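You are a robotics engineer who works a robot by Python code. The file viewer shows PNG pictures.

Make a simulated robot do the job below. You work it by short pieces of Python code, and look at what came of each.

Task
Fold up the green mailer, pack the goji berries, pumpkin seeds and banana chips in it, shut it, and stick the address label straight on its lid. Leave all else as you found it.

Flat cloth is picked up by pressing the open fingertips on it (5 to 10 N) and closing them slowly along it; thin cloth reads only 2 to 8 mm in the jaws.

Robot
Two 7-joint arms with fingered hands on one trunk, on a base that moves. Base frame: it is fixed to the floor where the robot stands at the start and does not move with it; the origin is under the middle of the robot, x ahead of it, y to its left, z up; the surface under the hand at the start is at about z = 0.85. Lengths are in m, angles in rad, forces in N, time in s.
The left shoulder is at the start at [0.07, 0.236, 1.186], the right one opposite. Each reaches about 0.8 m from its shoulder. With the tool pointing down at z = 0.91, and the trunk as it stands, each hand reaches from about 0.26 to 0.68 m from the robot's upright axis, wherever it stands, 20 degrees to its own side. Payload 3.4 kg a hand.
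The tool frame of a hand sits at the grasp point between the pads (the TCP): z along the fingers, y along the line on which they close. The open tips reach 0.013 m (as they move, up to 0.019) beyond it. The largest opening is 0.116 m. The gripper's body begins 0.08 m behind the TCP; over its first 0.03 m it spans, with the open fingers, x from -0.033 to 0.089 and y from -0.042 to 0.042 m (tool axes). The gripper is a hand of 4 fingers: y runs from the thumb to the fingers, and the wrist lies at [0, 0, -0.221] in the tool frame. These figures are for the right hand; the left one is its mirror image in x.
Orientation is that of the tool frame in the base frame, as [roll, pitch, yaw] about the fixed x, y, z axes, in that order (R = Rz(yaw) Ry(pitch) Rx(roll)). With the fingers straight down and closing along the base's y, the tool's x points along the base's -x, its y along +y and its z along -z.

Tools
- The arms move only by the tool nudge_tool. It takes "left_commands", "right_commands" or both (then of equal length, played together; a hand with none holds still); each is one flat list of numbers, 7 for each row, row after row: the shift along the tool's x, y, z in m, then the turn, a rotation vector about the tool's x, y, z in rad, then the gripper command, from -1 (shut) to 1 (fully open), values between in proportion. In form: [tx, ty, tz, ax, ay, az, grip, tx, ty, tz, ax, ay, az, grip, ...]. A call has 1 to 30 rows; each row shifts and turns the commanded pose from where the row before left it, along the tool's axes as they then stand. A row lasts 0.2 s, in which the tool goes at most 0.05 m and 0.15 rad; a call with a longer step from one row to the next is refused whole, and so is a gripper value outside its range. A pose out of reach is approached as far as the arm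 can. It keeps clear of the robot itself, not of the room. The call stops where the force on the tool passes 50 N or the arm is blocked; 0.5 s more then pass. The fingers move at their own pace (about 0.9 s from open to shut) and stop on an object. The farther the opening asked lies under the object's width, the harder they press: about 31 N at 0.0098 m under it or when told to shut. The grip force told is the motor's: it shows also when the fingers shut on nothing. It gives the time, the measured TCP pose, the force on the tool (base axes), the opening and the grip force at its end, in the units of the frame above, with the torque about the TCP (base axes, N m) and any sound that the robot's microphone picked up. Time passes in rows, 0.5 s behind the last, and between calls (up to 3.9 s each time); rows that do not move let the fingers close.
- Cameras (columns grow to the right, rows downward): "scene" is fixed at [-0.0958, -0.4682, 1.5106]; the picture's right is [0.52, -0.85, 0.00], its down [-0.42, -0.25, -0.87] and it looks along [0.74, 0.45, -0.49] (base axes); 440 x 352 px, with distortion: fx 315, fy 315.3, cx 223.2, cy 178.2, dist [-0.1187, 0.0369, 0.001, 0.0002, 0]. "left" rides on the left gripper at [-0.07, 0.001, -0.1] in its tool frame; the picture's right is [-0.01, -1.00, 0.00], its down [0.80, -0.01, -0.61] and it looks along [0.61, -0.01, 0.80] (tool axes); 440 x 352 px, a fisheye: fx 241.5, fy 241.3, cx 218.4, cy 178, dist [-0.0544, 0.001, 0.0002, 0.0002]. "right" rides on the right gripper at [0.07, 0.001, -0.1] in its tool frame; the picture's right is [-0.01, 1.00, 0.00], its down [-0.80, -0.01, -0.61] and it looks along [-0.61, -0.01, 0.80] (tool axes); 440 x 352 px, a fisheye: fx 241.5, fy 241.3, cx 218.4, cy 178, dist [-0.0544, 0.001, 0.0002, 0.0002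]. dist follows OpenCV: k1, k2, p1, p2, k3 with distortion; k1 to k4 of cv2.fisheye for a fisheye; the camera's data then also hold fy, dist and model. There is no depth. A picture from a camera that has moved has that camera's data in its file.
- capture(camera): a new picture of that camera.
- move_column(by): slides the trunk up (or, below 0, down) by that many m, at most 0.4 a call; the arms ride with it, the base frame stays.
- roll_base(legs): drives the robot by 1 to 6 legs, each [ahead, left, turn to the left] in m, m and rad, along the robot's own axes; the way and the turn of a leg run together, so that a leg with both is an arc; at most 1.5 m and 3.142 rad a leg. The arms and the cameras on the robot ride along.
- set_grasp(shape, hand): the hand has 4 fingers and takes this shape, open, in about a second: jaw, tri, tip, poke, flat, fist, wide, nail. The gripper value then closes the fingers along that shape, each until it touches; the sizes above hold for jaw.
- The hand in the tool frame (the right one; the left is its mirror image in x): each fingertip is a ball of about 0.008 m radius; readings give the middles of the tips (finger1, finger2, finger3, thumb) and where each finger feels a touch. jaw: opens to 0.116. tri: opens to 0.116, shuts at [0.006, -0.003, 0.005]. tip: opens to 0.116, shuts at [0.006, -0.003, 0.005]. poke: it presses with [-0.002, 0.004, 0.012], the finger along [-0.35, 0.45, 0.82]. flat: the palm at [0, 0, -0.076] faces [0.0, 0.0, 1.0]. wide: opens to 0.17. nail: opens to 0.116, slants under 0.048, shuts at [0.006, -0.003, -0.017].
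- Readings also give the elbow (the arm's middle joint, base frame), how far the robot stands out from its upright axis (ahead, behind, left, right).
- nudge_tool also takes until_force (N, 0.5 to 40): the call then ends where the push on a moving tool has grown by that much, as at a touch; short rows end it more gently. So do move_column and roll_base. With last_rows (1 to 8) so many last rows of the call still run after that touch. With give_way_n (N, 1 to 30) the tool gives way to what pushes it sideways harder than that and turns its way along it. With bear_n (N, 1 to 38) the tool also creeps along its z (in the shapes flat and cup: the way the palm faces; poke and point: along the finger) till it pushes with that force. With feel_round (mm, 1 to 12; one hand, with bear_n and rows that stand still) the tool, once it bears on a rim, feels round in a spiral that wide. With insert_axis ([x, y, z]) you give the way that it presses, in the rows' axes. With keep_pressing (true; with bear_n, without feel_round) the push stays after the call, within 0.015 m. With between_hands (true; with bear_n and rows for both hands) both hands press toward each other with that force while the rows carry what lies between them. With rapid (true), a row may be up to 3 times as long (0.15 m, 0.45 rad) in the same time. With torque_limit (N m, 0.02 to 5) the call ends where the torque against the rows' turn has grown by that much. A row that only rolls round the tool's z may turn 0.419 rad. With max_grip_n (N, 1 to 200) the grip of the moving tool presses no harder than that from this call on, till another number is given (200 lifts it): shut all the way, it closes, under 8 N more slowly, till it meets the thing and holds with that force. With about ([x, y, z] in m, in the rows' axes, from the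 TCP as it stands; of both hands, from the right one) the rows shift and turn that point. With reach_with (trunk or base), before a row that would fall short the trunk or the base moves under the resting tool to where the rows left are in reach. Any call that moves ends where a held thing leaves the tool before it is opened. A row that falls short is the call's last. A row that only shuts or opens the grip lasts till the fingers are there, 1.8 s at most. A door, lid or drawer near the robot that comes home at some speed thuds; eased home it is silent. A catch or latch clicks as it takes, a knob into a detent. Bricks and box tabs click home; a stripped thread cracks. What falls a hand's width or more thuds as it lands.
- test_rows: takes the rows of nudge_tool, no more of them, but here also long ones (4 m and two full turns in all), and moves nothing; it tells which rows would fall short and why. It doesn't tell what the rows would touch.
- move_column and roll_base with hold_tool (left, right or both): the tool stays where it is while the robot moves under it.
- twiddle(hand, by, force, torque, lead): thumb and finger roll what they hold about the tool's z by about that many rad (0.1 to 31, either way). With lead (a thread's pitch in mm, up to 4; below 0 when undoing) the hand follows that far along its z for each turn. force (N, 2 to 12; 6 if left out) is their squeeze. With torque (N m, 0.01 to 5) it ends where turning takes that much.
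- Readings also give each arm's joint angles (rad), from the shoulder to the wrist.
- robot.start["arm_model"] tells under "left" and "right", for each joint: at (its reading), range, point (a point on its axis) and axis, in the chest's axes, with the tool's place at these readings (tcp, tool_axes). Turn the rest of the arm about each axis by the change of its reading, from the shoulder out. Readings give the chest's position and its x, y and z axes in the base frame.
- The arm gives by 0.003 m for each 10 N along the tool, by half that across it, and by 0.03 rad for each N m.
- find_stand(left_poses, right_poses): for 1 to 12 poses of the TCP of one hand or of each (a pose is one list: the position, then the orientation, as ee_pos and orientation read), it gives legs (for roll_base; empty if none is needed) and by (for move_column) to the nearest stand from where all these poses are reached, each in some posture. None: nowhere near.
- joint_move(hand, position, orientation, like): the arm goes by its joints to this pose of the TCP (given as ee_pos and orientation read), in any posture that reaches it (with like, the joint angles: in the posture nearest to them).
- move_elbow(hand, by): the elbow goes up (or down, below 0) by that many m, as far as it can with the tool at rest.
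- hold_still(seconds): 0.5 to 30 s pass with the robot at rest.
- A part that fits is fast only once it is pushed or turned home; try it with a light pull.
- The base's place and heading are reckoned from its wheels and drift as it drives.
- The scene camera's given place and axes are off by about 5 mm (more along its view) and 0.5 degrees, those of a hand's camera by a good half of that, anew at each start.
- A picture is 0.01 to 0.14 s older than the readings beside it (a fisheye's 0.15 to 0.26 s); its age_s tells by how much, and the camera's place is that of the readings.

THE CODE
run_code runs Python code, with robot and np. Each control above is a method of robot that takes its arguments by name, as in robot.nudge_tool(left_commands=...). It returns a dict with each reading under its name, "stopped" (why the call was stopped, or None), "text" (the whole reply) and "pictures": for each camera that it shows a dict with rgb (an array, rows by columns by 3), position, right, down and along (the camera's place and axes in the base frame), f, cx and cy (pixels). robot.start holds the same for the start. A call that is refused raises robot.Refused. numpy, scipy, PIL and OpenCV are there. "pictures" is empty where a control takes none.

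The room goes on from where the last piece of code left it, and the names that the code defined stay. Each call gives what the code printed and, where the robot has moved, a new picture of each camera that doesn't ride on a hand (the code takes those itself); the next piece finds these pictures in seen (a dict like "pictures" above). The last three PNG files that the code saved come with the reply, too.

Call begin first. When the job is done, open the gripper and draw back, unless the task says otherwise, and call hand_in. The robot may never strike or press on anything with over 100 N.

Request:
begin()

```text
The code runs in /workdir/runs/start0.
time: 0.0
left_ee_pos: [0.3513, 0.3417, 1.0934]
left_orientation: [3.141, -0.003, -3.141]
left_wrist_force: [0.3, 0.2, -0.2]
left_torque: [0.03, 0.03, 0.0]
left_opening: 0.1159
left_gripper_force: 0.0
left_shape: jaw
left_fingertips: [[-0.0191, 0.0656, 0.0046], [0.0189, 0.0649, 0.0047], [0.0192, -0.0664, 0.0052], [-0.0185, -0.0666, 0.0053]]
left_joint angles: [1.079, 1.428, -0.599, 2.159, 1.794, -2.009, 2.32]
left_elbow: [0.1336, 0.5002, 1.1817]
right_ee_pos: [0.4091, -0.0266, 1.0831]
right_orientation: [-3.14, 0.001, -3.14]
right_wrist_force: [-0.5, 0.3, -0.4]
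right_torque: [0.02, 0.0, 0.0]
right_opening: 0.1159
right_gripper_force: 0.0
right_shape: jaw
right_fingertips: [[0.0182, 0.0661, 0.0048], [-0.019, 0.0657, 0.0048], [-0.0189, -0.0662, 0.0053], [0.0189, -0.0657, 0.0053]]
right_joint angles: [1.485, 0.316, -1.11, 1.756, 1.566, -2.011, -0.15]
right_elbow: [0.3391, -0.2981, 1.175]
trunk travel left (down, up): [-0.693, 0.247]
robot x, y, heading: [0.001, -0.0004, 0.002]
stands out: [0.451, 0.263, 0.575, 0.361]
chest position: [0.0021, 0.0012, 1.1856]
chest axes: [[1.0, 0.0, -0.0024], [0.0, 1.0, -0.0012], [0.0024, 0.0012, 1.0]]
at 0 s; pictures: scene
```

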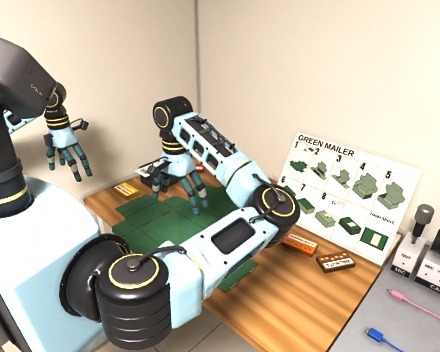

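```python
from PIL import Image
import cv2, json
def save(p,name,s=2):
    im=Image.fromarray(p['rgb']); im=im.resize((im.width*s,im.height*s),Image.LANCZOS); im.save(name)
print(robot.start.keys())
for c in ['scene','left','right']:
    r=robot.capture(camera=c)
    p=r['pictures'][c]
    print({k:v for k,v in p.items() if k!='rgb'})
    save(p,c+'.png',3 if c=='scene' else 2)
print(r['text'])
print(robot.start['arm_model'])
```

```text
dict_keys(['stopped', 'text', 'time', 'left_ee_pos', 'left_orientation', 'left_wrist_force', 'left_torque', 'left_opening', 'left_gripper_force', 'left_shape', 'left_fingertips', 'left_joint angles', 'left_elbow', 'right_ee_pos', 'right_orientation', 'right_wrist_force', 'right_torque', 'right_opening', 'right_gripper_force', 'right_shape', 'right_fingertips', 'right_joint angles', 'right_elbow', 'trunk travel left (down, up)', 'robot x, y, heading', 'stands out', 'chest position', 'chest axes', 'pictures', 'arm_model'])
{'position': array([-0.0958, -0.4682,  1.5106]), 'right': array([ 0.5207, -0.8537,  0.    ]), 'down': array([-0.4175, -0.2546, -0.8723]), 'along': array([ 0.7447,  0.4542, -0.489 ]), 'f': 315.0, 'cx': 223.2, 'cy': 178.2, 'fy': 315.3, 'dist': array([-0.1187,  0.0369,  0.001 ,  0.0002,  0.    ]), 'model': 'radial', 'age_s': 0.026}
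{'position': array([0.4219, 0.3429, 1.1914]), 'right': array([ 9.6e-03, -1.0e+00,  6.0e-04]), 'down': array([-0.794 , -0.0072,  0.6078]), 'along': array([-0.6077, -0.0063, -0.7941]), 'f': 241.5, 'cx': 218.4, 'cy': 178.0, 'fy': 241.3, 'dist': array([-0.0544,  0.001 ,  0.0002,  0.0002]), 'model': 'fisheye', 'age_s': 0.2}
{'position': array([ 0.3409, -0.0265,  1.1817]), 'right': array([ 9.1e-03,  1.0e+00, -9.0e-04]), 'down': array([ 0.7958, -0.0067,  0.6055]), 'along': array([ 0.6055, -0.0063, -0.7958]), 'f': 241.5, 'cx': 218.4, 'cy': 178.0, 'fy': 241.3, 'dist': array([-0.0544,  0.001 ,  0.0002,  0.0002]), 'model': 'fisheye', 'age_s': 0.213}
taken
{'left': {'at': [1.07826, 1.42716, -0.59795, 2.1595, 1.79402, -2.00818, 2.31919], 'range': [[-1.15192, 2.96706], [-0.40143, 2.56563], [-2.56563, 2.56563], [0.03491, 2.51327], [-2.86234, 2.86234], [-2.00713, 2.00713], [-3.00197, 3.00197]], 'point': [[0.0672, 0.1678, 0.0005], [0.0672, 0.2347, 0.0005], [0.0775, 0.3159, -0.0049], [0.1269, 0.503, -0.0042], [0.2083, 0.4654, 0.0429], [0.345, 0.3381, 0.1306], [0.3452, 0.3382, 0.0756]], 'axis': [[0.0, -1.0, -0.0012], [0.4708, -0.0011, 0.8822], [-0.1263, -0.9898, 0.0662], [0.4566, -0.1172, -0.8819], [-0.6623, 0.617, -0.425], [-0.6803, -0.7329, -0.0038], [-0.0038, -0.0017, 1.0]], 'slides': [False, False, False, False, False, False, False], 'tcp': [0.3458, 0.3384, -0.0908], 'tool_axes': [[-1.0, -0.0001, -0.0038], [-0.0001, 1.0, 0.0017], [0.0038, 0.0017, -1.0]]}, 'right': {'at': [1.48528, 0.31556, -1.11073, 1.75615, 1.56591, -2.01114, -0.15062], 'range': [[-1.15192, 2.96706], [-0.40143, 2.56563], [-2.56563, 2.56563], [0.03491, 2.51327], [-2.86234, 2.86234], [-2.00713, 2.00713], [-3.00197, 3.00197]], 'point': [[0.0672, -0.1706, 0.0], [0.0672, -0.2375, 0.0], [0.1449, -0.263, -0.0065], [0.3353, -0.298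, -0.0097], [0.3766, -0.2154, 0.0318], [0.4043, -0.0309, 0.1201], [0.4045, -0.0309, 0.0651]], 'axis': [[0.0, -1.0, -0.0012], [-0.0831, 0.0012, -0.9965], [0.9473, -0.3103, -0.0794], [-0.0629, -0.4232, 0.9039], [0.134, 0.8939, 0.4278], [0.9887, -0.1501, 0.004], [0.0042, 0.0012, -1.0]], 'slides': [False, False, False, False, False, False, False], 'tcp': [0.4052, -0.0307, -0.1013], 'tool_axes': [[-1.0, 0.0001, -0.0042], [0.0001, 1.0, 0.0012], [0.0042, 0.0012, -1.0]]}}
at 0 s; pictures: scene.png, left.png, right.png
```

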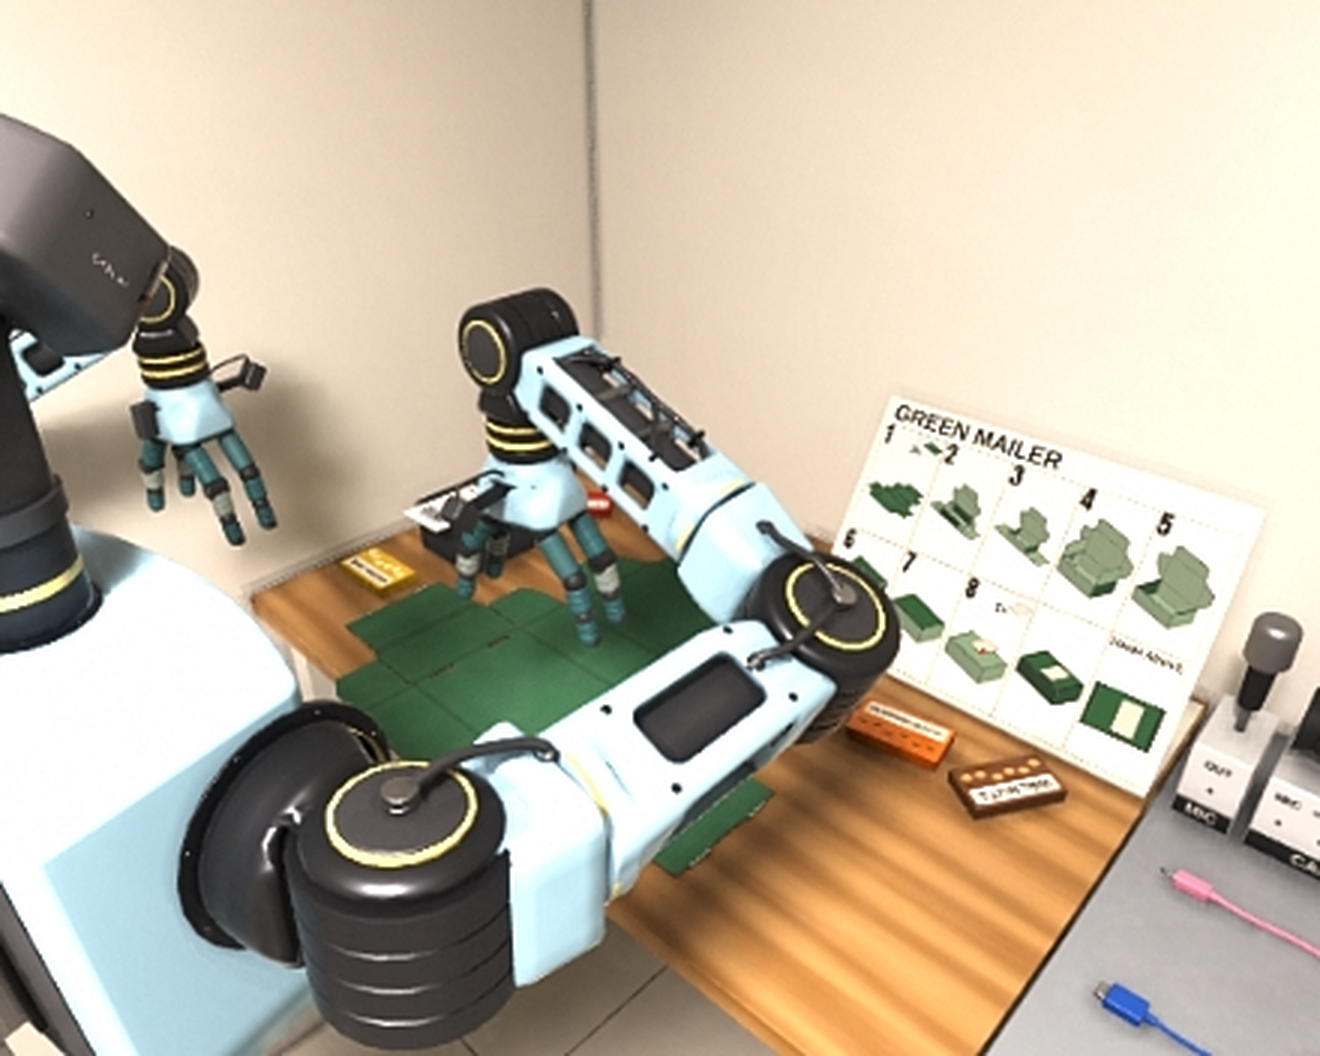

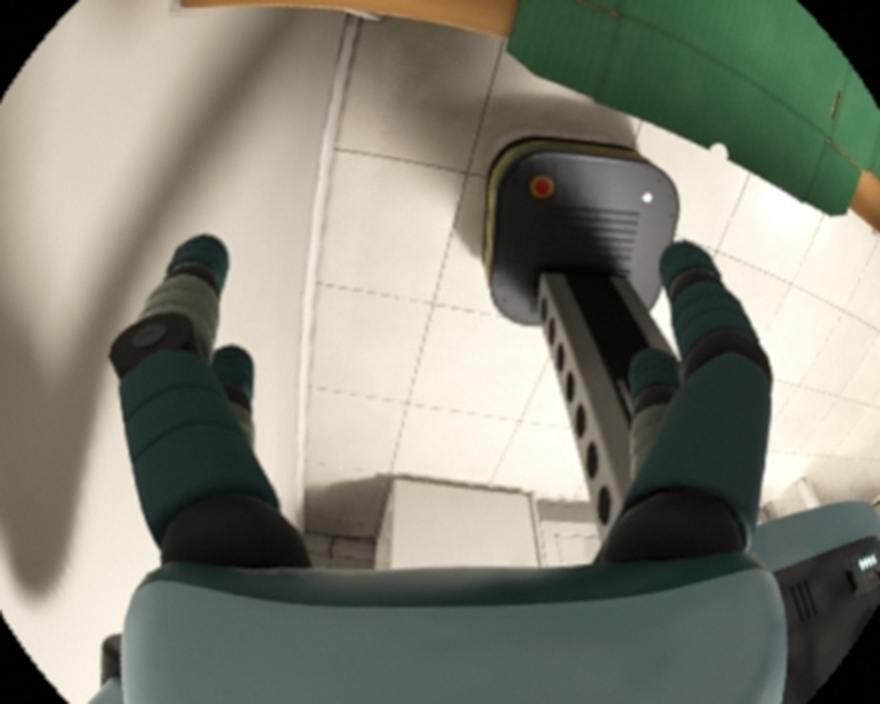

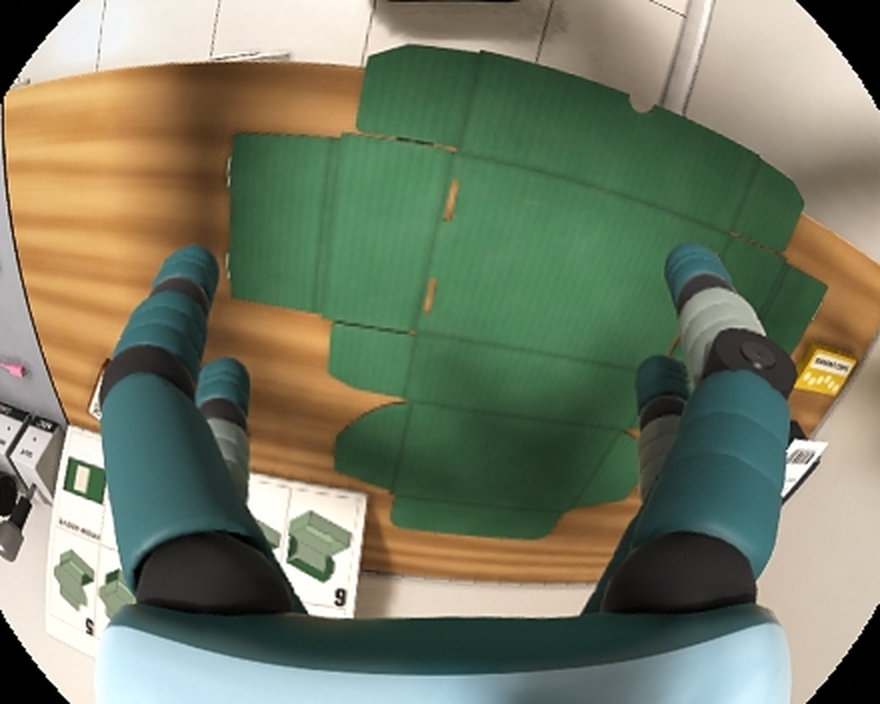

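```python
from scipy.spatial.transform import Rotation as Ro
from PIL import ImageDraw
np.set_printoptions(precision=4,suppress=True,linewidth=160)
S={}
def upd(r):
    global S
    for k,v in r.items():
        if k not in('pictures',): S[k]=v
    return r
upd(robot.start)
def pose(h):
    return np.array(S[h+'_ee_pos'],float), Ro.from_euler('xyz',S[h+'_orientation']).as_matrix()
def proj(p,P):
    P=np.atleast_2d(np.asarray(P,float))-p['position']
    x=P@p['right']; y=P@p['down']; z=P@p['along']
    d=p['dist']
    if p['model']=='fisheye':
        r=np.hypot(x,y); th=np.arctan2(r,z)
        td=th*(1+d[0]*th**2+d[1]*th**4+d[2]*th**6+d[3]*th**8)
        s=td/np.maximum(r,1e-9)
        u=p['f']*x*s+p['cx']; v=p['fy']*y*s+p['cy']
        bad=th>1.45
    else:
        bad=z<=0.01
        a=x/np.maximum(z,1e-6); b=y/np.maximum(z,1e-6); r2=a*a+b*b
        bad|=r2>1.3
        k=1+d[0]*r2+d[1]*r2**2+d[4]*r2**3
        u=p['f']*(a*k+2*d[2]*a*b+d[3]*(r2+2*a*a))+p['cx']; v=p['fy']*(b*k+d[2]*(r2+2*b*b)+2*d[3]*a*b)+p['cy']
    u=np.where(bad,-100,u); v=np.where(bad,-100,v)
    return np.stack([u,v],1)
def ray(p,u,v):
    K=np.array([[p['f'],0,p['cx']],[0,p['fy'],p['cy']],[0,0,1.]])
    if p['model']=='fisheye':
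        a=(u-p['cx'])/p['f']; b=(v-p['cy'])/p['fy']; td=np.hypot(a,b); th=td; d=p['dist']
        for i in range(30): th=td/(1+d[0]*th**2+d[1]*th**4+d[2]*th**6+d[3]*th**8)
        s=np.sin(th)/max(td,1e-9); dv=np.array([a*s,b*s,np.cos(th)])
    else:
        a,b=cv2.undistortPoints(np.array([[[u,v]]],float),K,np.array(p['dist'])).ravel(); dv=np.array([a,b,1.])
    w=dv[0]*p['right']+dv[1]*p['down']+dv[2]*p['along']
    return w/np.linalg.norm(w)
def onz(p,u,v,z):
    w=ray(p,u,v); return p['position']+w*(z-p['position'][2])/w[2]
def tri(obs):
    A=np.zeros((3,3)); b=np.zeros(3)
    for p,u,v in obs:
        w=ray(p,u,v); M=np.eye(3)-np.outer(w,w); A+=M; b+=M@p['position']
    X=np.linalg.solve(A,b)
    return X,[np.round(proj(p,X)[0]-[u,v],1) for p,u,v in obs]
def ortho(p,name,x0=0.15,x1=0.85,y0=-0.5,y1=0.6,z=0.85,res=0.001,grid=0.05):
    xs=np.arange(x1,x0,-res); ys=np.arange(y1,y0,-res)
    X,Y=np.meshgrid(xs,ys,indexing='ij')
    uv=proj(p,np.stack([X.ravel(),Y.ravel(),np.full(X.size,z)],1)).astype(np.float32).reshape(X.shape+(2,))
    im=Image.fromarray(cv2.remap(p['rgb'],uv[...,0],uv[...,1],cv2.INTER_CUBIC))
    if grid:
        d=ImageDraw.Draw(im,'RGBA')
        for x in np.arange(np.ceil(x0/grid)*grid,x1,grid):
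            r=(x1-x)/res; d.line([(0,r),(im.width,r)],fill=(255,255,255,70)); d.text((2,r-11),'%.2f'%x,fill=(255,0,0,255))
        for y in np.arange(np.ceil(y0/grid)*grid,y1,grid):
            c=(y1-y)/res; d.line([(c,0),(c,im.height)],fill=(255,255,255,70)); d.text((c+2,2),'%.2f'%y,fill=(255,0,0,255))
    if name: im.save(name)
    return im
def cap(c):
    r=robot.capture(camera=c); return r['pictures'][c]
pr0=cap('right'); ortho(pr0,'o1.png')
ps0=cap('scene'); ortho(ps0,'o2.png')
```

```text
at 0 s; pictures: o1.png, o2.png
```

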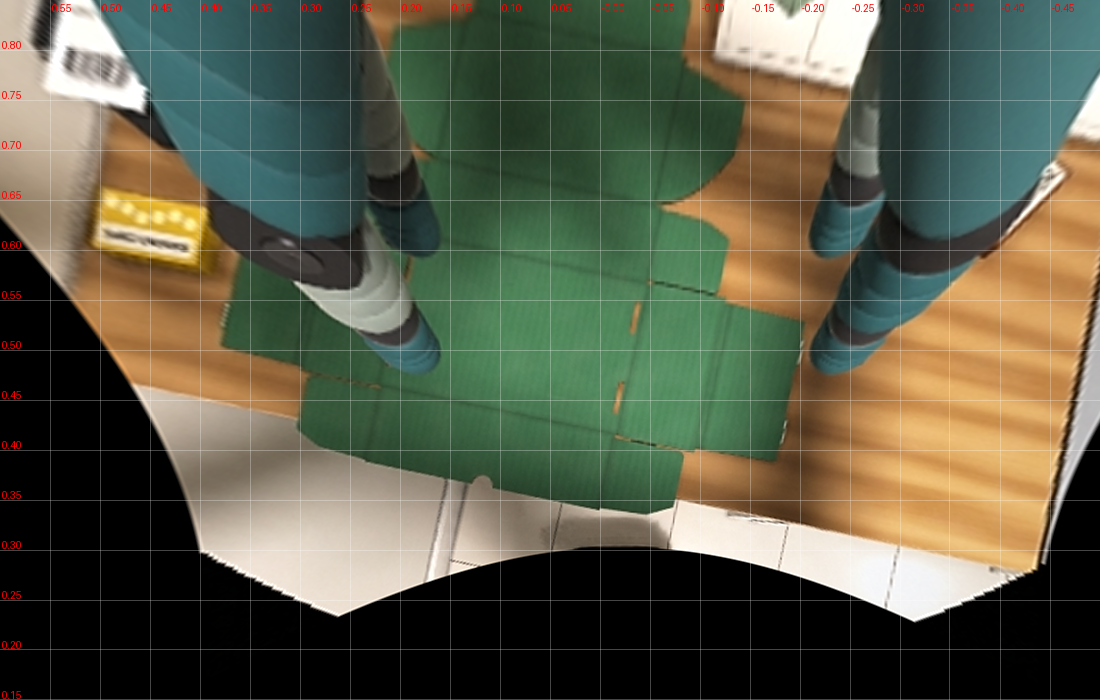

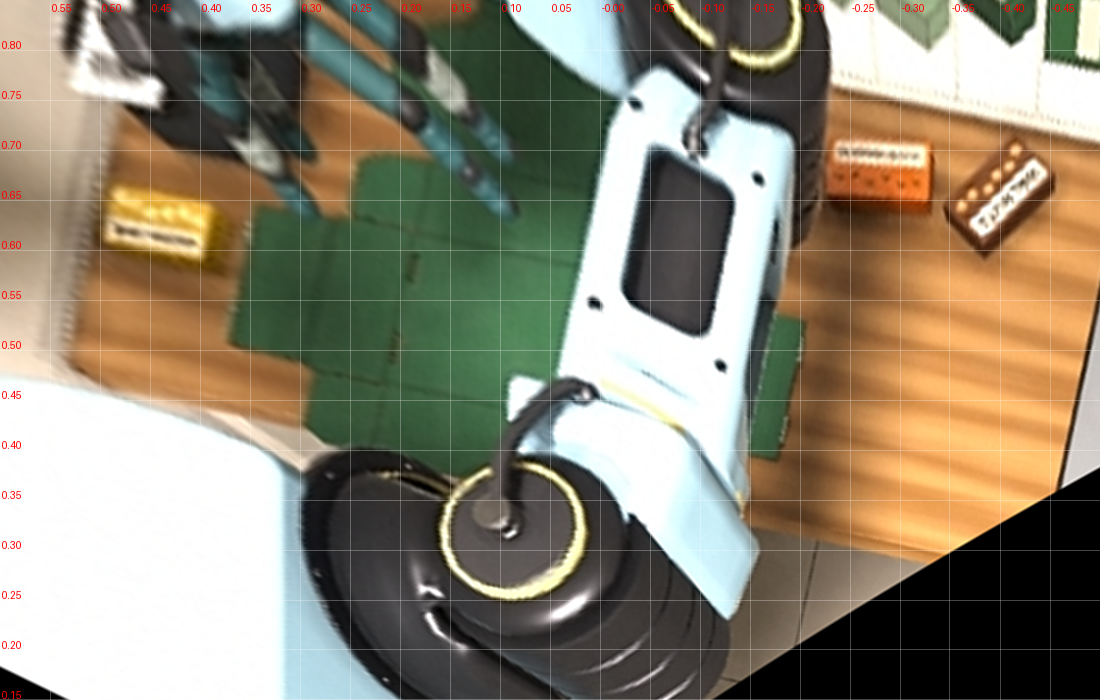

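```python
G={'left':1.0,'right':1.0}
CMD={}
def rows_for(p0,R0,wps,step=0.04,astep=0.12,n=None):
    # wps: list of (pos,R,grip)
    rows=[]; p=np.array(p0,float); R=R0.copy()
    for i,(p1,R1,g) in enumerate(wps):
        p1=np.array(p1,float); rv=Ro.from_matrix(R.T@R1).as_rotvec()
        k=n[i] if n is not None else max(1,int(np.ceil(max(np.linalg.norm(p1-p)/step,np.linalg.norm(rv)/astep))))
        dp=(p1-p)/k; dR=Ro.from_rotvec(rv/k).as_matrix()
        for j in range(k):
            rows.append(list(R.T@dp)+list(rv/k)+[g]); R=R@dR
        p=p1; R=R1
    return rows
def flat(rows): return [float(x) for r in rows for x in r]
def brief(r,hs=('left','right')):
    s='t=%.1f stop=%s'%(r['time'],r['stopped'])
    for h in hs:
        s+='\n  %s p=%s o=%s F=%s op=%.4f gf=%.1f'%(h,np.round(r[h+'_ee_pos'],4),np.round(r[h+'_orientation'],3),r[h+'_wrist_force'],r[h+'_opening'],r[h+'_gripper_force'])
    known=('time','left_','right_','trunk travel','robot x','stands out','chest')
    for l in r['text'].split('\n'):
        if not l.startswith(known) or 'touch' in l: s+='\n  | '+l
    print(s)
def go(h,wps,step=0.04,astep=0.12,quiet=False,hold=0,**kw):
    if isinstance(wps,tuple): wps=[wps]
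    p0,R0=pose(h); W=[]; Rl=R0; g=G[h]
    for w in wps:
        Rl=w[1] if len(w)>1 and w[1] is not None else Rl
        g=w[2] if len(w)>2 and w[2] is not None else g
        W.append((w[0],Rl,g))
    rows=rows_for(p0,R0,W,step,astep)+[[0,0,0,0,0,0,g]]*hold
    for i in range(0,len(rows),30):
        r=upd(robot.nudge_tool(**{h+'_commands':flat(rows[i:i+30])},**kw))
        if r['stopped']: break
    G[h]=g
    if not quiet: brief(r,(h,))
    return r
def test(h,wps,step=0.04,astep=0.12):
    if isinstance(wps,tuple): wps=[wps]
    p0,R0=pose(h)
    rows=rows_for(p0,R0,[(w[0],w[1],G[h]) for w in wps],n=[1]*len(wps))
    r=robot.test_rows(**{h+'_commands':flat(rows)}); print(r['text'])
def Rz(a): return Ro.from_euler('z',a,degrees=True).as_matrix()
def Ry(a): return Ro.from_euler('y',a,degrees=True).as_matrix()
def Rx(a): return Ro.from_euler('x',a,degrees=True).as_matrix()
RD=np.diag([-1.,1,-1])
def rpy(R): return [float(x) for x in Ro.from_matrix(R).as_euler('xyz')]
R1=Rz(-12)@Ry(-25)@RD
print(R1)
test('right',([0.58,-0.27,1.10],R1))
```

```text
[[-0.8865  0.2079  0.4134]
 [ 0.1884  0.9781 -0.0879]
 [-0.4226  0.     -0.9063]]
every row is in reach
right fingertips at the last pose, as now bent (base frame): [[0.579, -0.205, 1.087], [0.612, -0.212, 1.103], [0.585, -0.341, 1.103], [0.551, -0.334, 1.087]]
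at 0 s; pictures: scene
```

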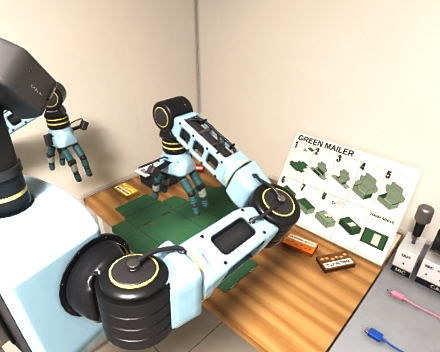

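```python
r=go('right',([0.58,-0.27,1.10],R1))
p=cap('right'); pr1=p
Image.fromarray(p['rgb']).rotate(180).resize((1320,1056),Image.LANCZOS).save('a.png')
```

```text
t=3.0 stop=None
  right p=[ 0.5777 -0.2732  1.0977] o=[-3.141  0.434  2.931] F=[-0.5, 0.2, 0.0] op=0.1159 gf=0.1
  | right joints allow a turn about the tool's z of: [3.665, -2.269]
at 3 s; pictures: scene, a.png
```

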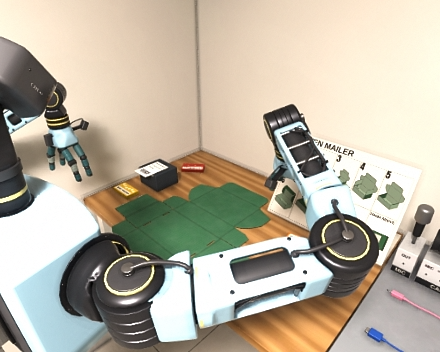

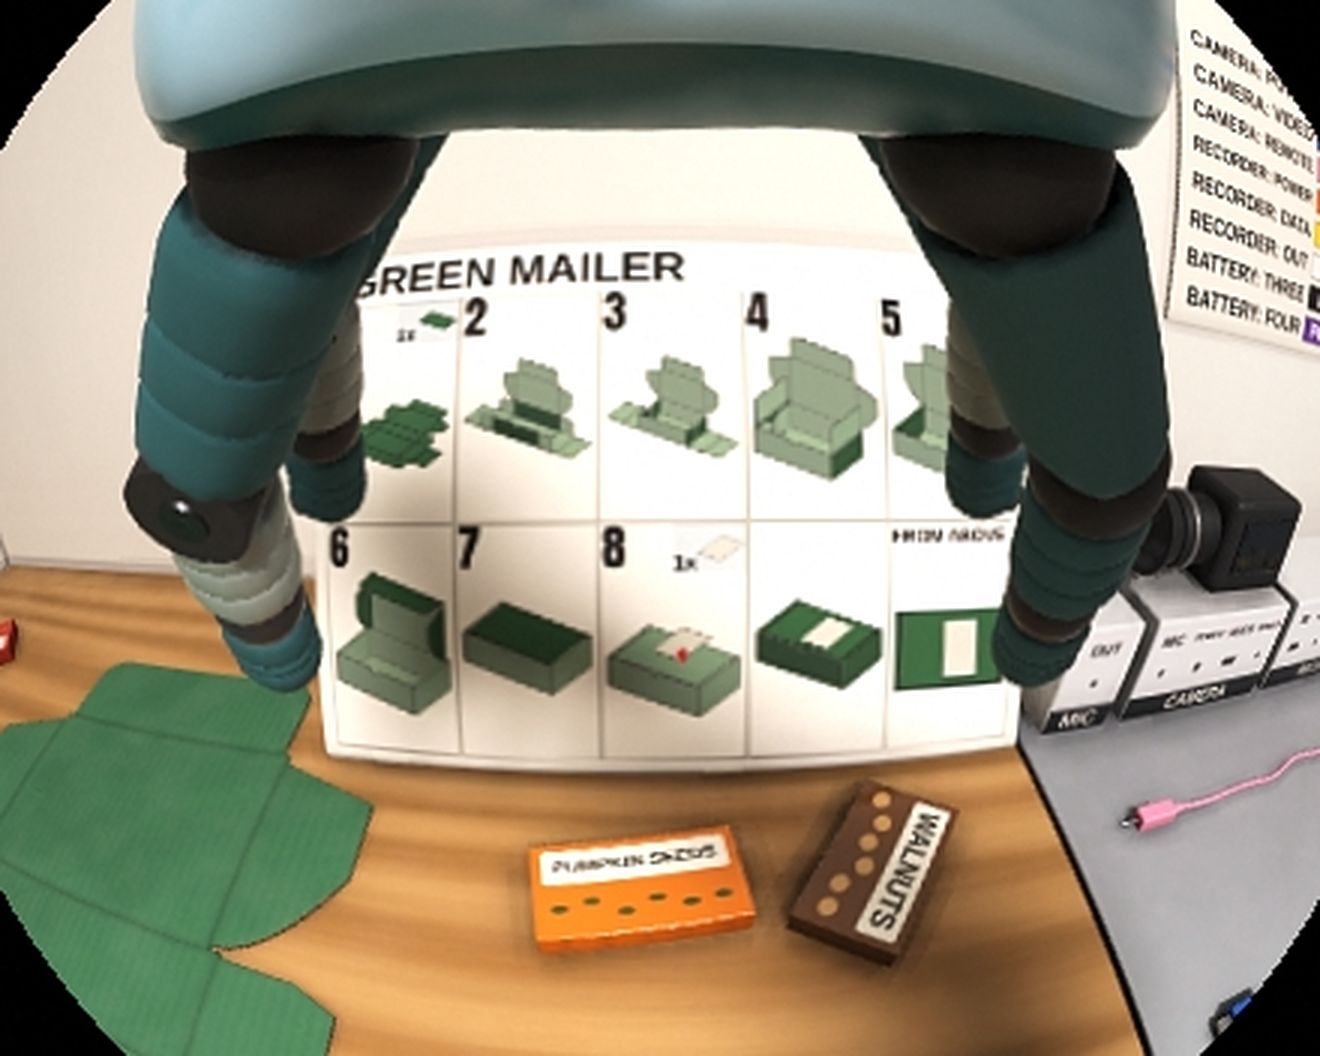

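```python
def un180(u,v,s=3): return (439-(u+0.5)/s+0.5, 351-(v+0.5)/s+0.5)
def un(u,v,s): return ((u+0.5)/s-0.5,(v+0.5)/s-0.5)
# poster corners
print('BL',onz(pr1,*un180(328,752),0.85)); print('BR',onz(pr1,*un180(1018,745),0.85), onz(ps0,*un(1147,797,3),0.85))
print(tri([(pr1,*un180(1018,745)),(ps0,*un(1147,797,3))]))
print('4',tri([(pr1,*un180(757,312)),(ps0,*un(1087,500,3))]))
print('8',tri([(pr1,*un180(613,547)),(ps0,*un(971,588,3))]))
print('2',tri([(pr1,*un180(476,316)),(ps0,*un(951,455,3))]))
print('pump',tri([(pr1,*un180(755,910)),(ps0,*un(944,755,3))]))
R2=Rz(-12)@Ry(-25)@RD
test('right',([0.70,-0.27,1.09],R2))
```

```text
BL [ 0.7917 -0.1082  0.85  ]
BR [ 0.7008 -0.5273  0.85  ] [ 0.7066 -0.5268  0.85  ]
(array([ 0.7   , -0.5258,  0.8535]), [array([-0.2,  0.8]), array([-0.4,  0.4])])
4 (array([ 0.8586, -0.3914,  1.0762]), [array([-0.6, -1. ]), array([-0.2, -0.7])])
8 (array([ 0.819 , -0.2981,  0.9579]), [array([-0.1, -0.4]), array([ 0. , -0.2])])
2 (array([ 0.8888, -0.2348,  1.0777]), [array([-1.4, -0.9]), array([-0.6, -0.6])])
pump (array([ 0.6385, -0.332 ,  0.8673]), [array([-2.3,  3.3]), array([-1.7,  0.8])])
every row is in reach
right fingertips at the last pose, as now bent (base frame): [[0.701, -0.202, 1.08], [0.735, -0.209, 1.096], [0.707, -0.338, 1.096], [0.674, -0.331, 1.079]]
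at 3 s; pictures: scene
```

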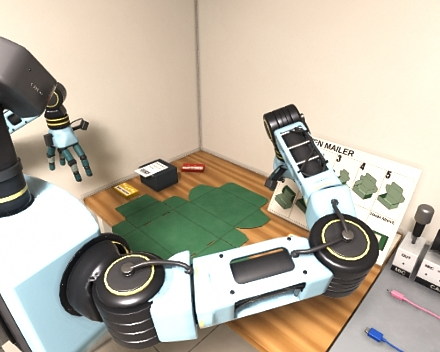

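```python
def view(p,name,target,fov=50,size=(1100,800),up=(0,0,1)):
    a=np.array(target,float)-p['position']; a/=np.linalg.norm(a)
    rt=np.cross(a,up); rt/=np.linalg.norm(rt); dn=np.cross(a,rt)
    f=size[0]/2/np.tan(np.radians(fov/2))
    U,V=np.meshgrid(np.arange(size[0])-size[0]/2,np.arange(size[1])-size[1]/2)
    P=p['position']+a+ (U.ravel()/f)[:,None]*rt+(V.ravel()/f)[:,None]*dn
    uv=proj(p,P).astype(np.float32).reshape(U.shape+(2,))
    im=Image.fromarray(cv2.remap(p['rgb'],uv[...,0],uv[...,1],cv2.INTER_CUBIC))
    if name: im.save(name)
    return im
r=go('right',([0.77,-0.22,1.07],Rz(-12)@Ry(-25)@RD))
p=cap('right'); pp1=p; view(p,'a.png',[0.84,-0.235,0.99],70)
r=go('right',([0.74,-0.38,1.07],Rz(-12)@Ry(-25)@RD))
p=cap('right'); pp2=p; view(p,'b.png',[0.805,-0.395,0.99],70)
```

```text
t=5.3 stop=None
  right p=[ 0.7366 -0.2274  1.0787] o=[-3.139  0.434  2.931] F=[0.0, 0.1, -0.5] op=0.1159 gf=0.1
  | right hand out of reach, approached as far as the arm can: row 5 (row 5: the arm is stretched; short by 0.003 m and 0.0 rad)
  | right joints allow a turn about the tool's z of: [4.189, -1.745]
t=6.7 stop=None
  right p=[ 0.7356 -0.3158  1.0735] o=[3.136 0.439 2.928] F=[-0.8, 0.0, -0.1] op=0.1159 gf=0.0
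  | right hand out of reach, approached as far as the arm can: row 3 (row 3: the arm is stretched; short by 0.029 m and 0.0 rad)
  | right joints allow a turn about the tool's z of: [4.363, -1.571]
at 7 s; pictures: scene, a.png, b.png
```

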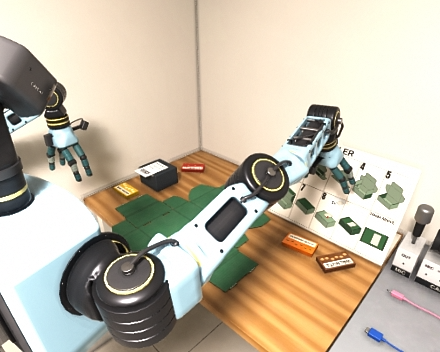

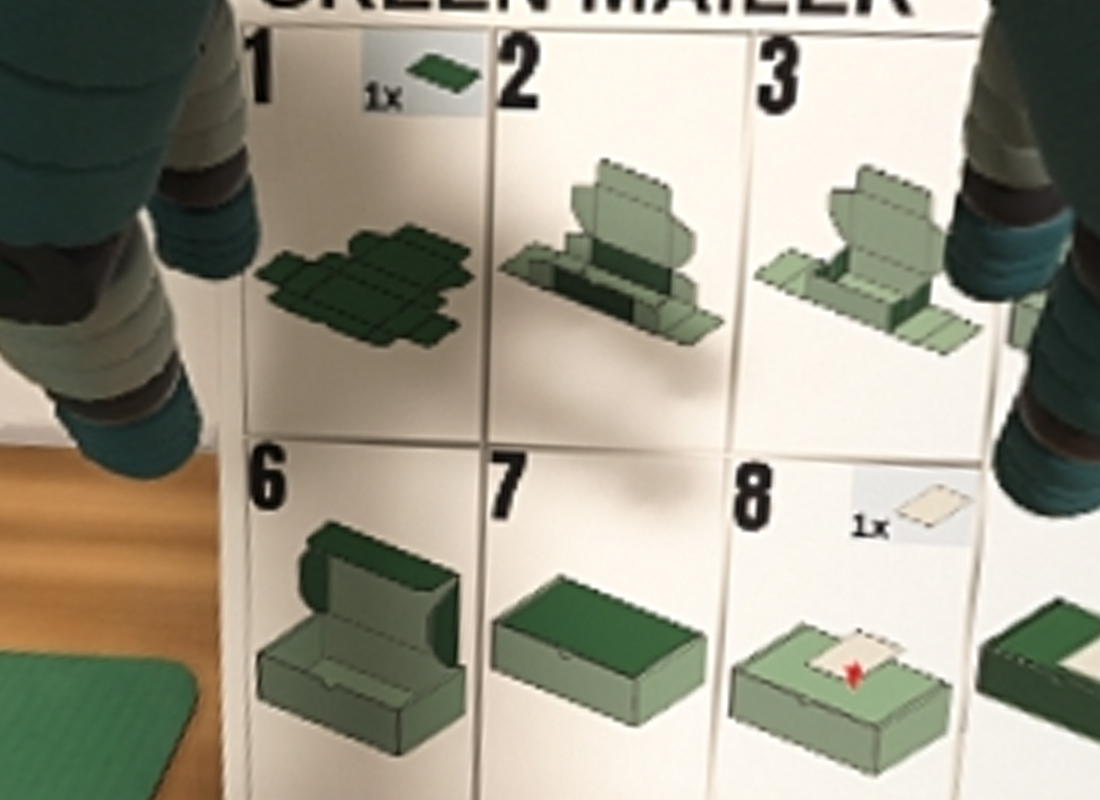

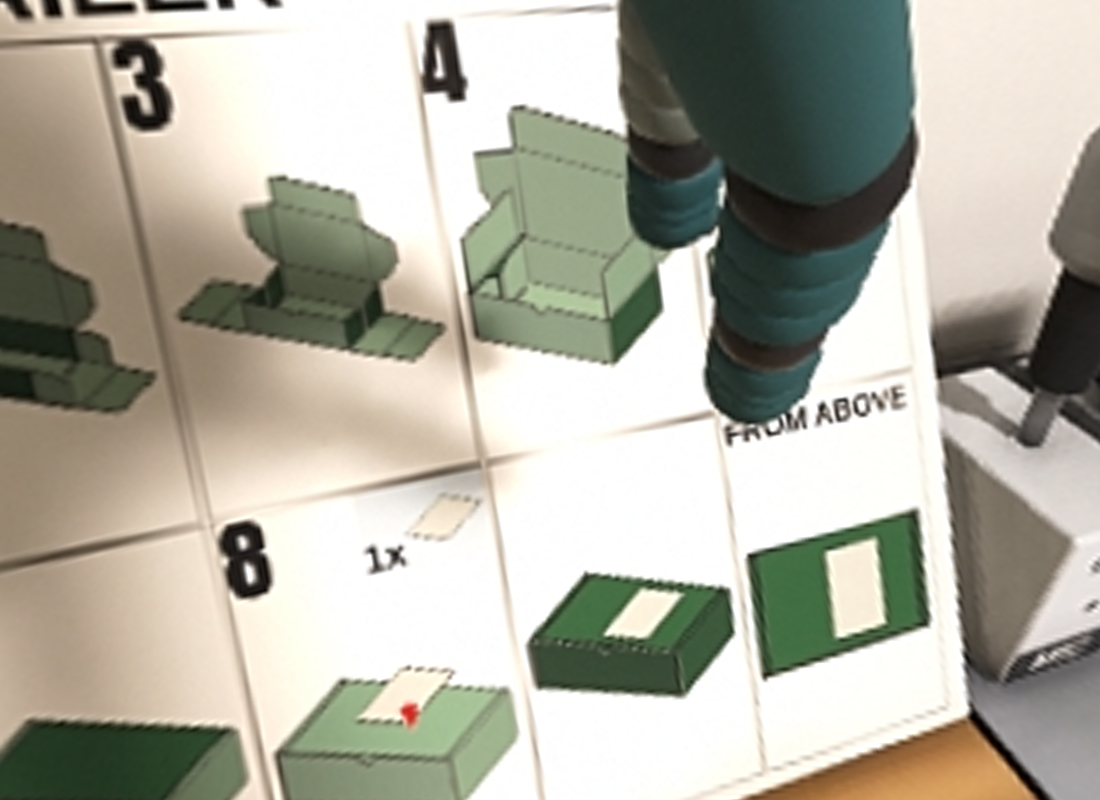

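```python
r=go('right',([0.67,-0.42,1.07],Rz(-16)@Ry(-28)@RD))
p=cap('right'); pp3=p; view(p,'a.png',[0.79,-0.46,0.99],60)
```

```text
t=8.2 stop=None
  right p=[ 0.6728 -0.4174  1.0682] o=[-3.137  0.488  2.87 ] F=[0.3, -0.1, -0.1] op=0.1159 gf=0.0
  | right joints allow a turn about the tool's z of: [4.887, -1.745]
at 8 s; pictures: scene, a.png
```

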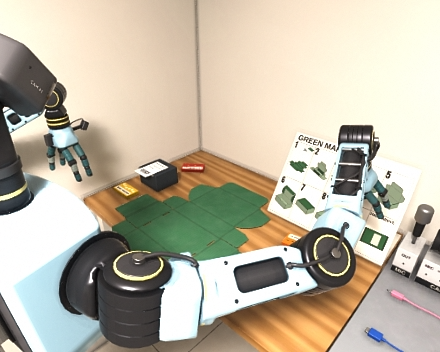

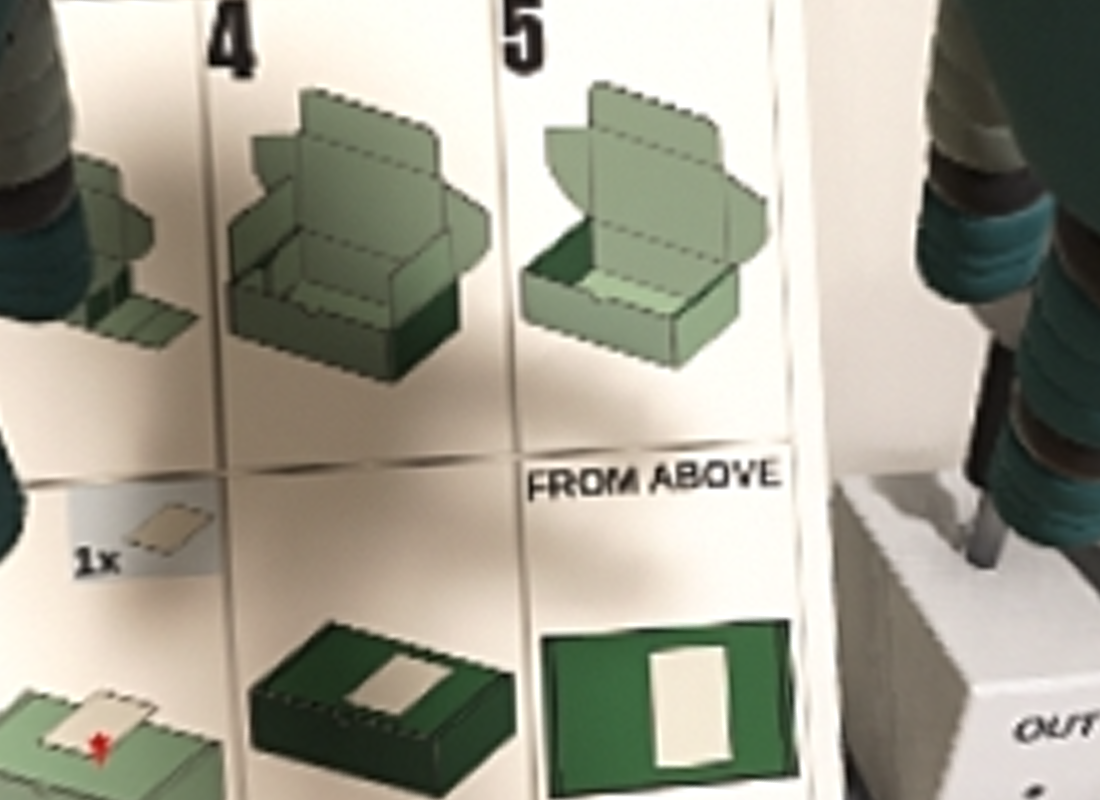

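```python
r=go('right',[([0.52,-0.2,1.10],Rz(-12)@Ry(5)@RD),([0.52,0.07,1.12],Rz(-12)@Ry(15)@RD)])
p=cap('right'); pb1=p; save(p,'a.png',2); ortho(p,'b.png',x0=0.25,x1=1.05,y0=-0.4,y1=0.65)
```

```text
t=11.9 stop=None
  right p=[0.5245 0.0302 1.1189] o=[-3.141 -0.231  2.929] F=[0.1, 0.5, -0.3] op=0.1159 gf=0.0
  | right hand out of reach, approached as far as the arm can: row 14 (row 14: joint 6 at its end (1 is at the shoulder); short by 0.039 m and 0.035 rad)
  | right joints allow a turn about the tool's z of: [0.524, -2.269]
at 12 s; pictures: scene, a.png, b.png
```

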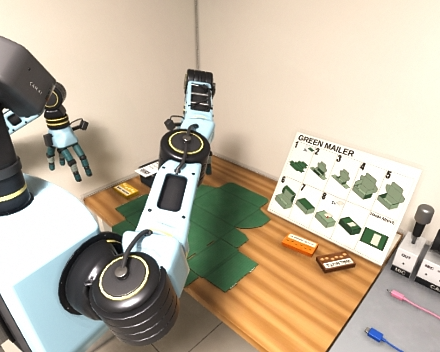

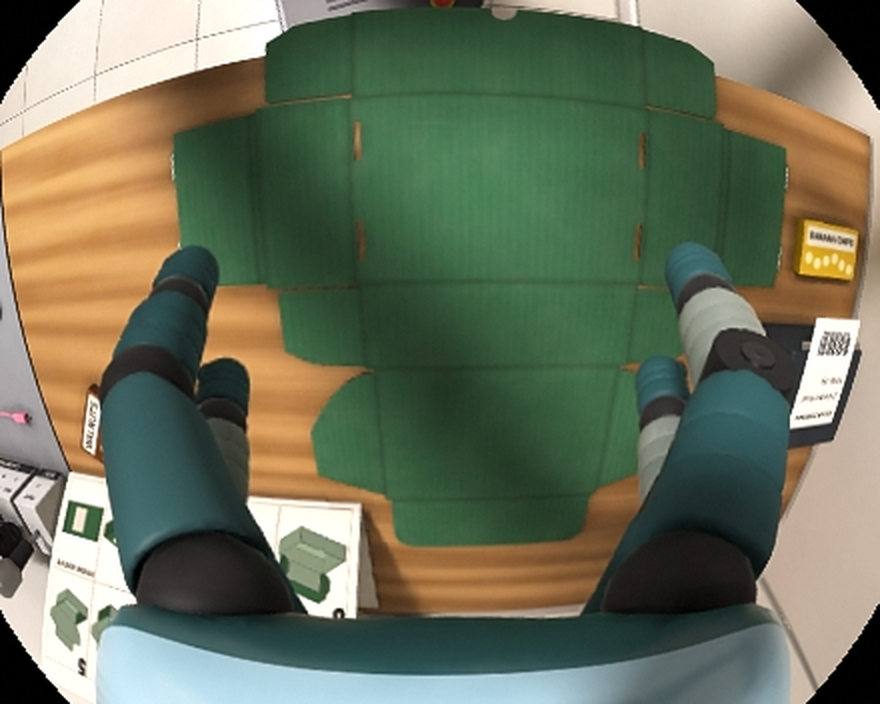

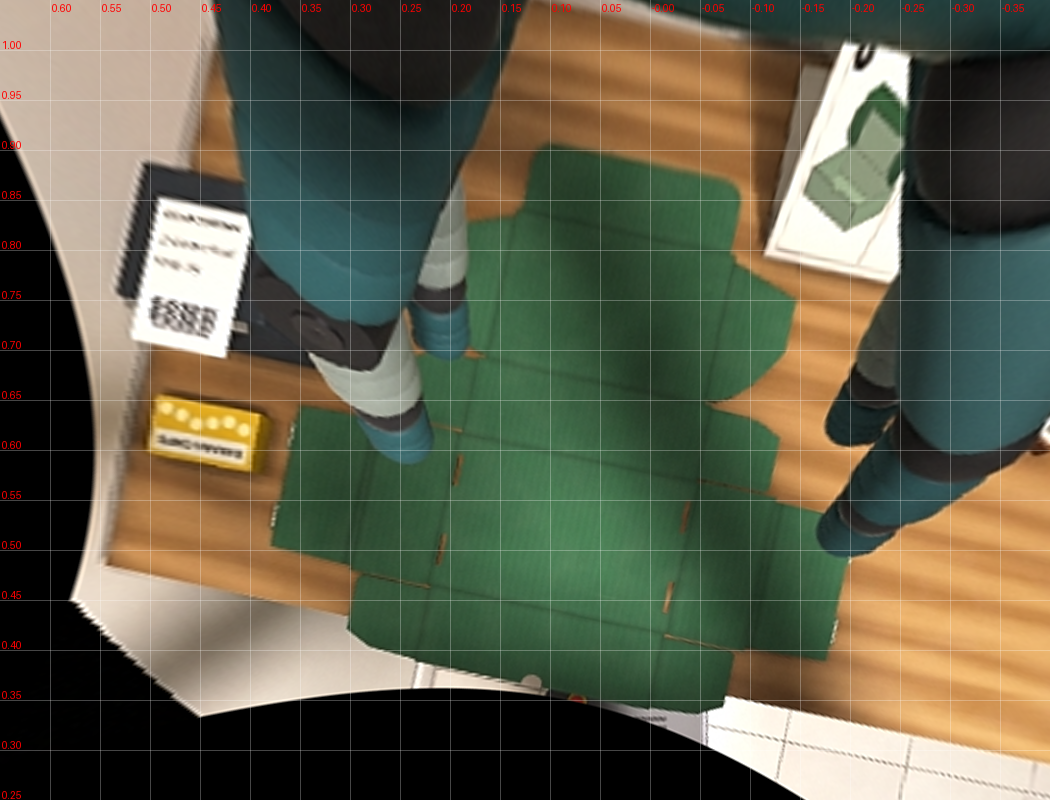

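```python
TR=Rz(-12)
def toT(p):
    q=dict(p)
    for k in('position','right','down','along'): q[k]=TR.T@np.array(p[k])
    return q
def pose(h):
    return TR.T@np.array(S[h+'_ee_pos'],float), TR.T@Ro.from_euler('xyz',S[h+'_orientation']).as_matrix()
def cap(c):
    r=robot.capture(camera=c); return toT(r['pictures'][c])
def brief(r,hs=('left','right')):
    s='t=%.1f stop=%s'%(r['time'],r['stopped'])
    for h in hs:
        p,R=pose(h)
        s+='\n  %s pT=%s z=%s y=%s F=%s op=%.4f gf=%.1f elb=%s'%(h,np.round(p,4),np.round(R[:,2],2),np.round(R[:,1],2),np.round(TR.T@np.array(r[h+'_wrist_force']),1),r[h+'_opening'],r[h+'_gripper_force'],np.round(TR.T@np.array(r[h+'_elbow']),2))
    known=('time','left_','right_','trunk travel','robot x','stands out','chest','right joints allow','left joints allow')
    for l in r['text'].split('\n'):
        if not l.startswith(known) or 'touch' in l: s+='\n  | '+l
    print(s)
pb1=toT(pb1); pr0=toT(pr0); pr1=toT(pr1); ps0=toT(ps0)
r=upd(robot.move_column(by=0.10)); brief(r)
r=go('right',([0.56,0.16,1.16],Rz(45)@Ry(-10)@RD))
p=cap('right'); pb2=p; Image.fromarray(p['rgb']).rotate(180).resize((1320,1056),Image.LANCZOS).save('a.png')
ortho(pb1,'b.png',x0=0.3,x1=0.95,y0=-0.15,y1=0.65,res=0.0006)
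```

```text
t=13.5 stop=None
  left pT=[0.2728 0.4064 1.191 ] z=[-0. -0. -1.] y=[-0.21  0.98 -0.  ] F=[0.3 0.1 0.5] op=0.1159 gf=0.1 elb=[0.02 0.52 1.28]
  right pT=[0.5068 0.1363 1.2166] z=[-0.23  0.   -0.97] y=[ 0.  1. -0.] F=[-0.1 -0.6 -1.5] op=0.1159 gf=0.0 elb=[ 0.33 -0.05  1.35]
t=15.8 stop=None
  right pT=[0.5581 0.1614 1.1616] z=[ 0.13  0.12 -0.98] y=[-0.71  0.71 -0.  ] F=[-0.2  0.1  0.5] op=0.1159 gf=0.1 elb=[ 0.38 -0.13  1.31]
at 16 s; pictures: scene, a.png, b.png
```

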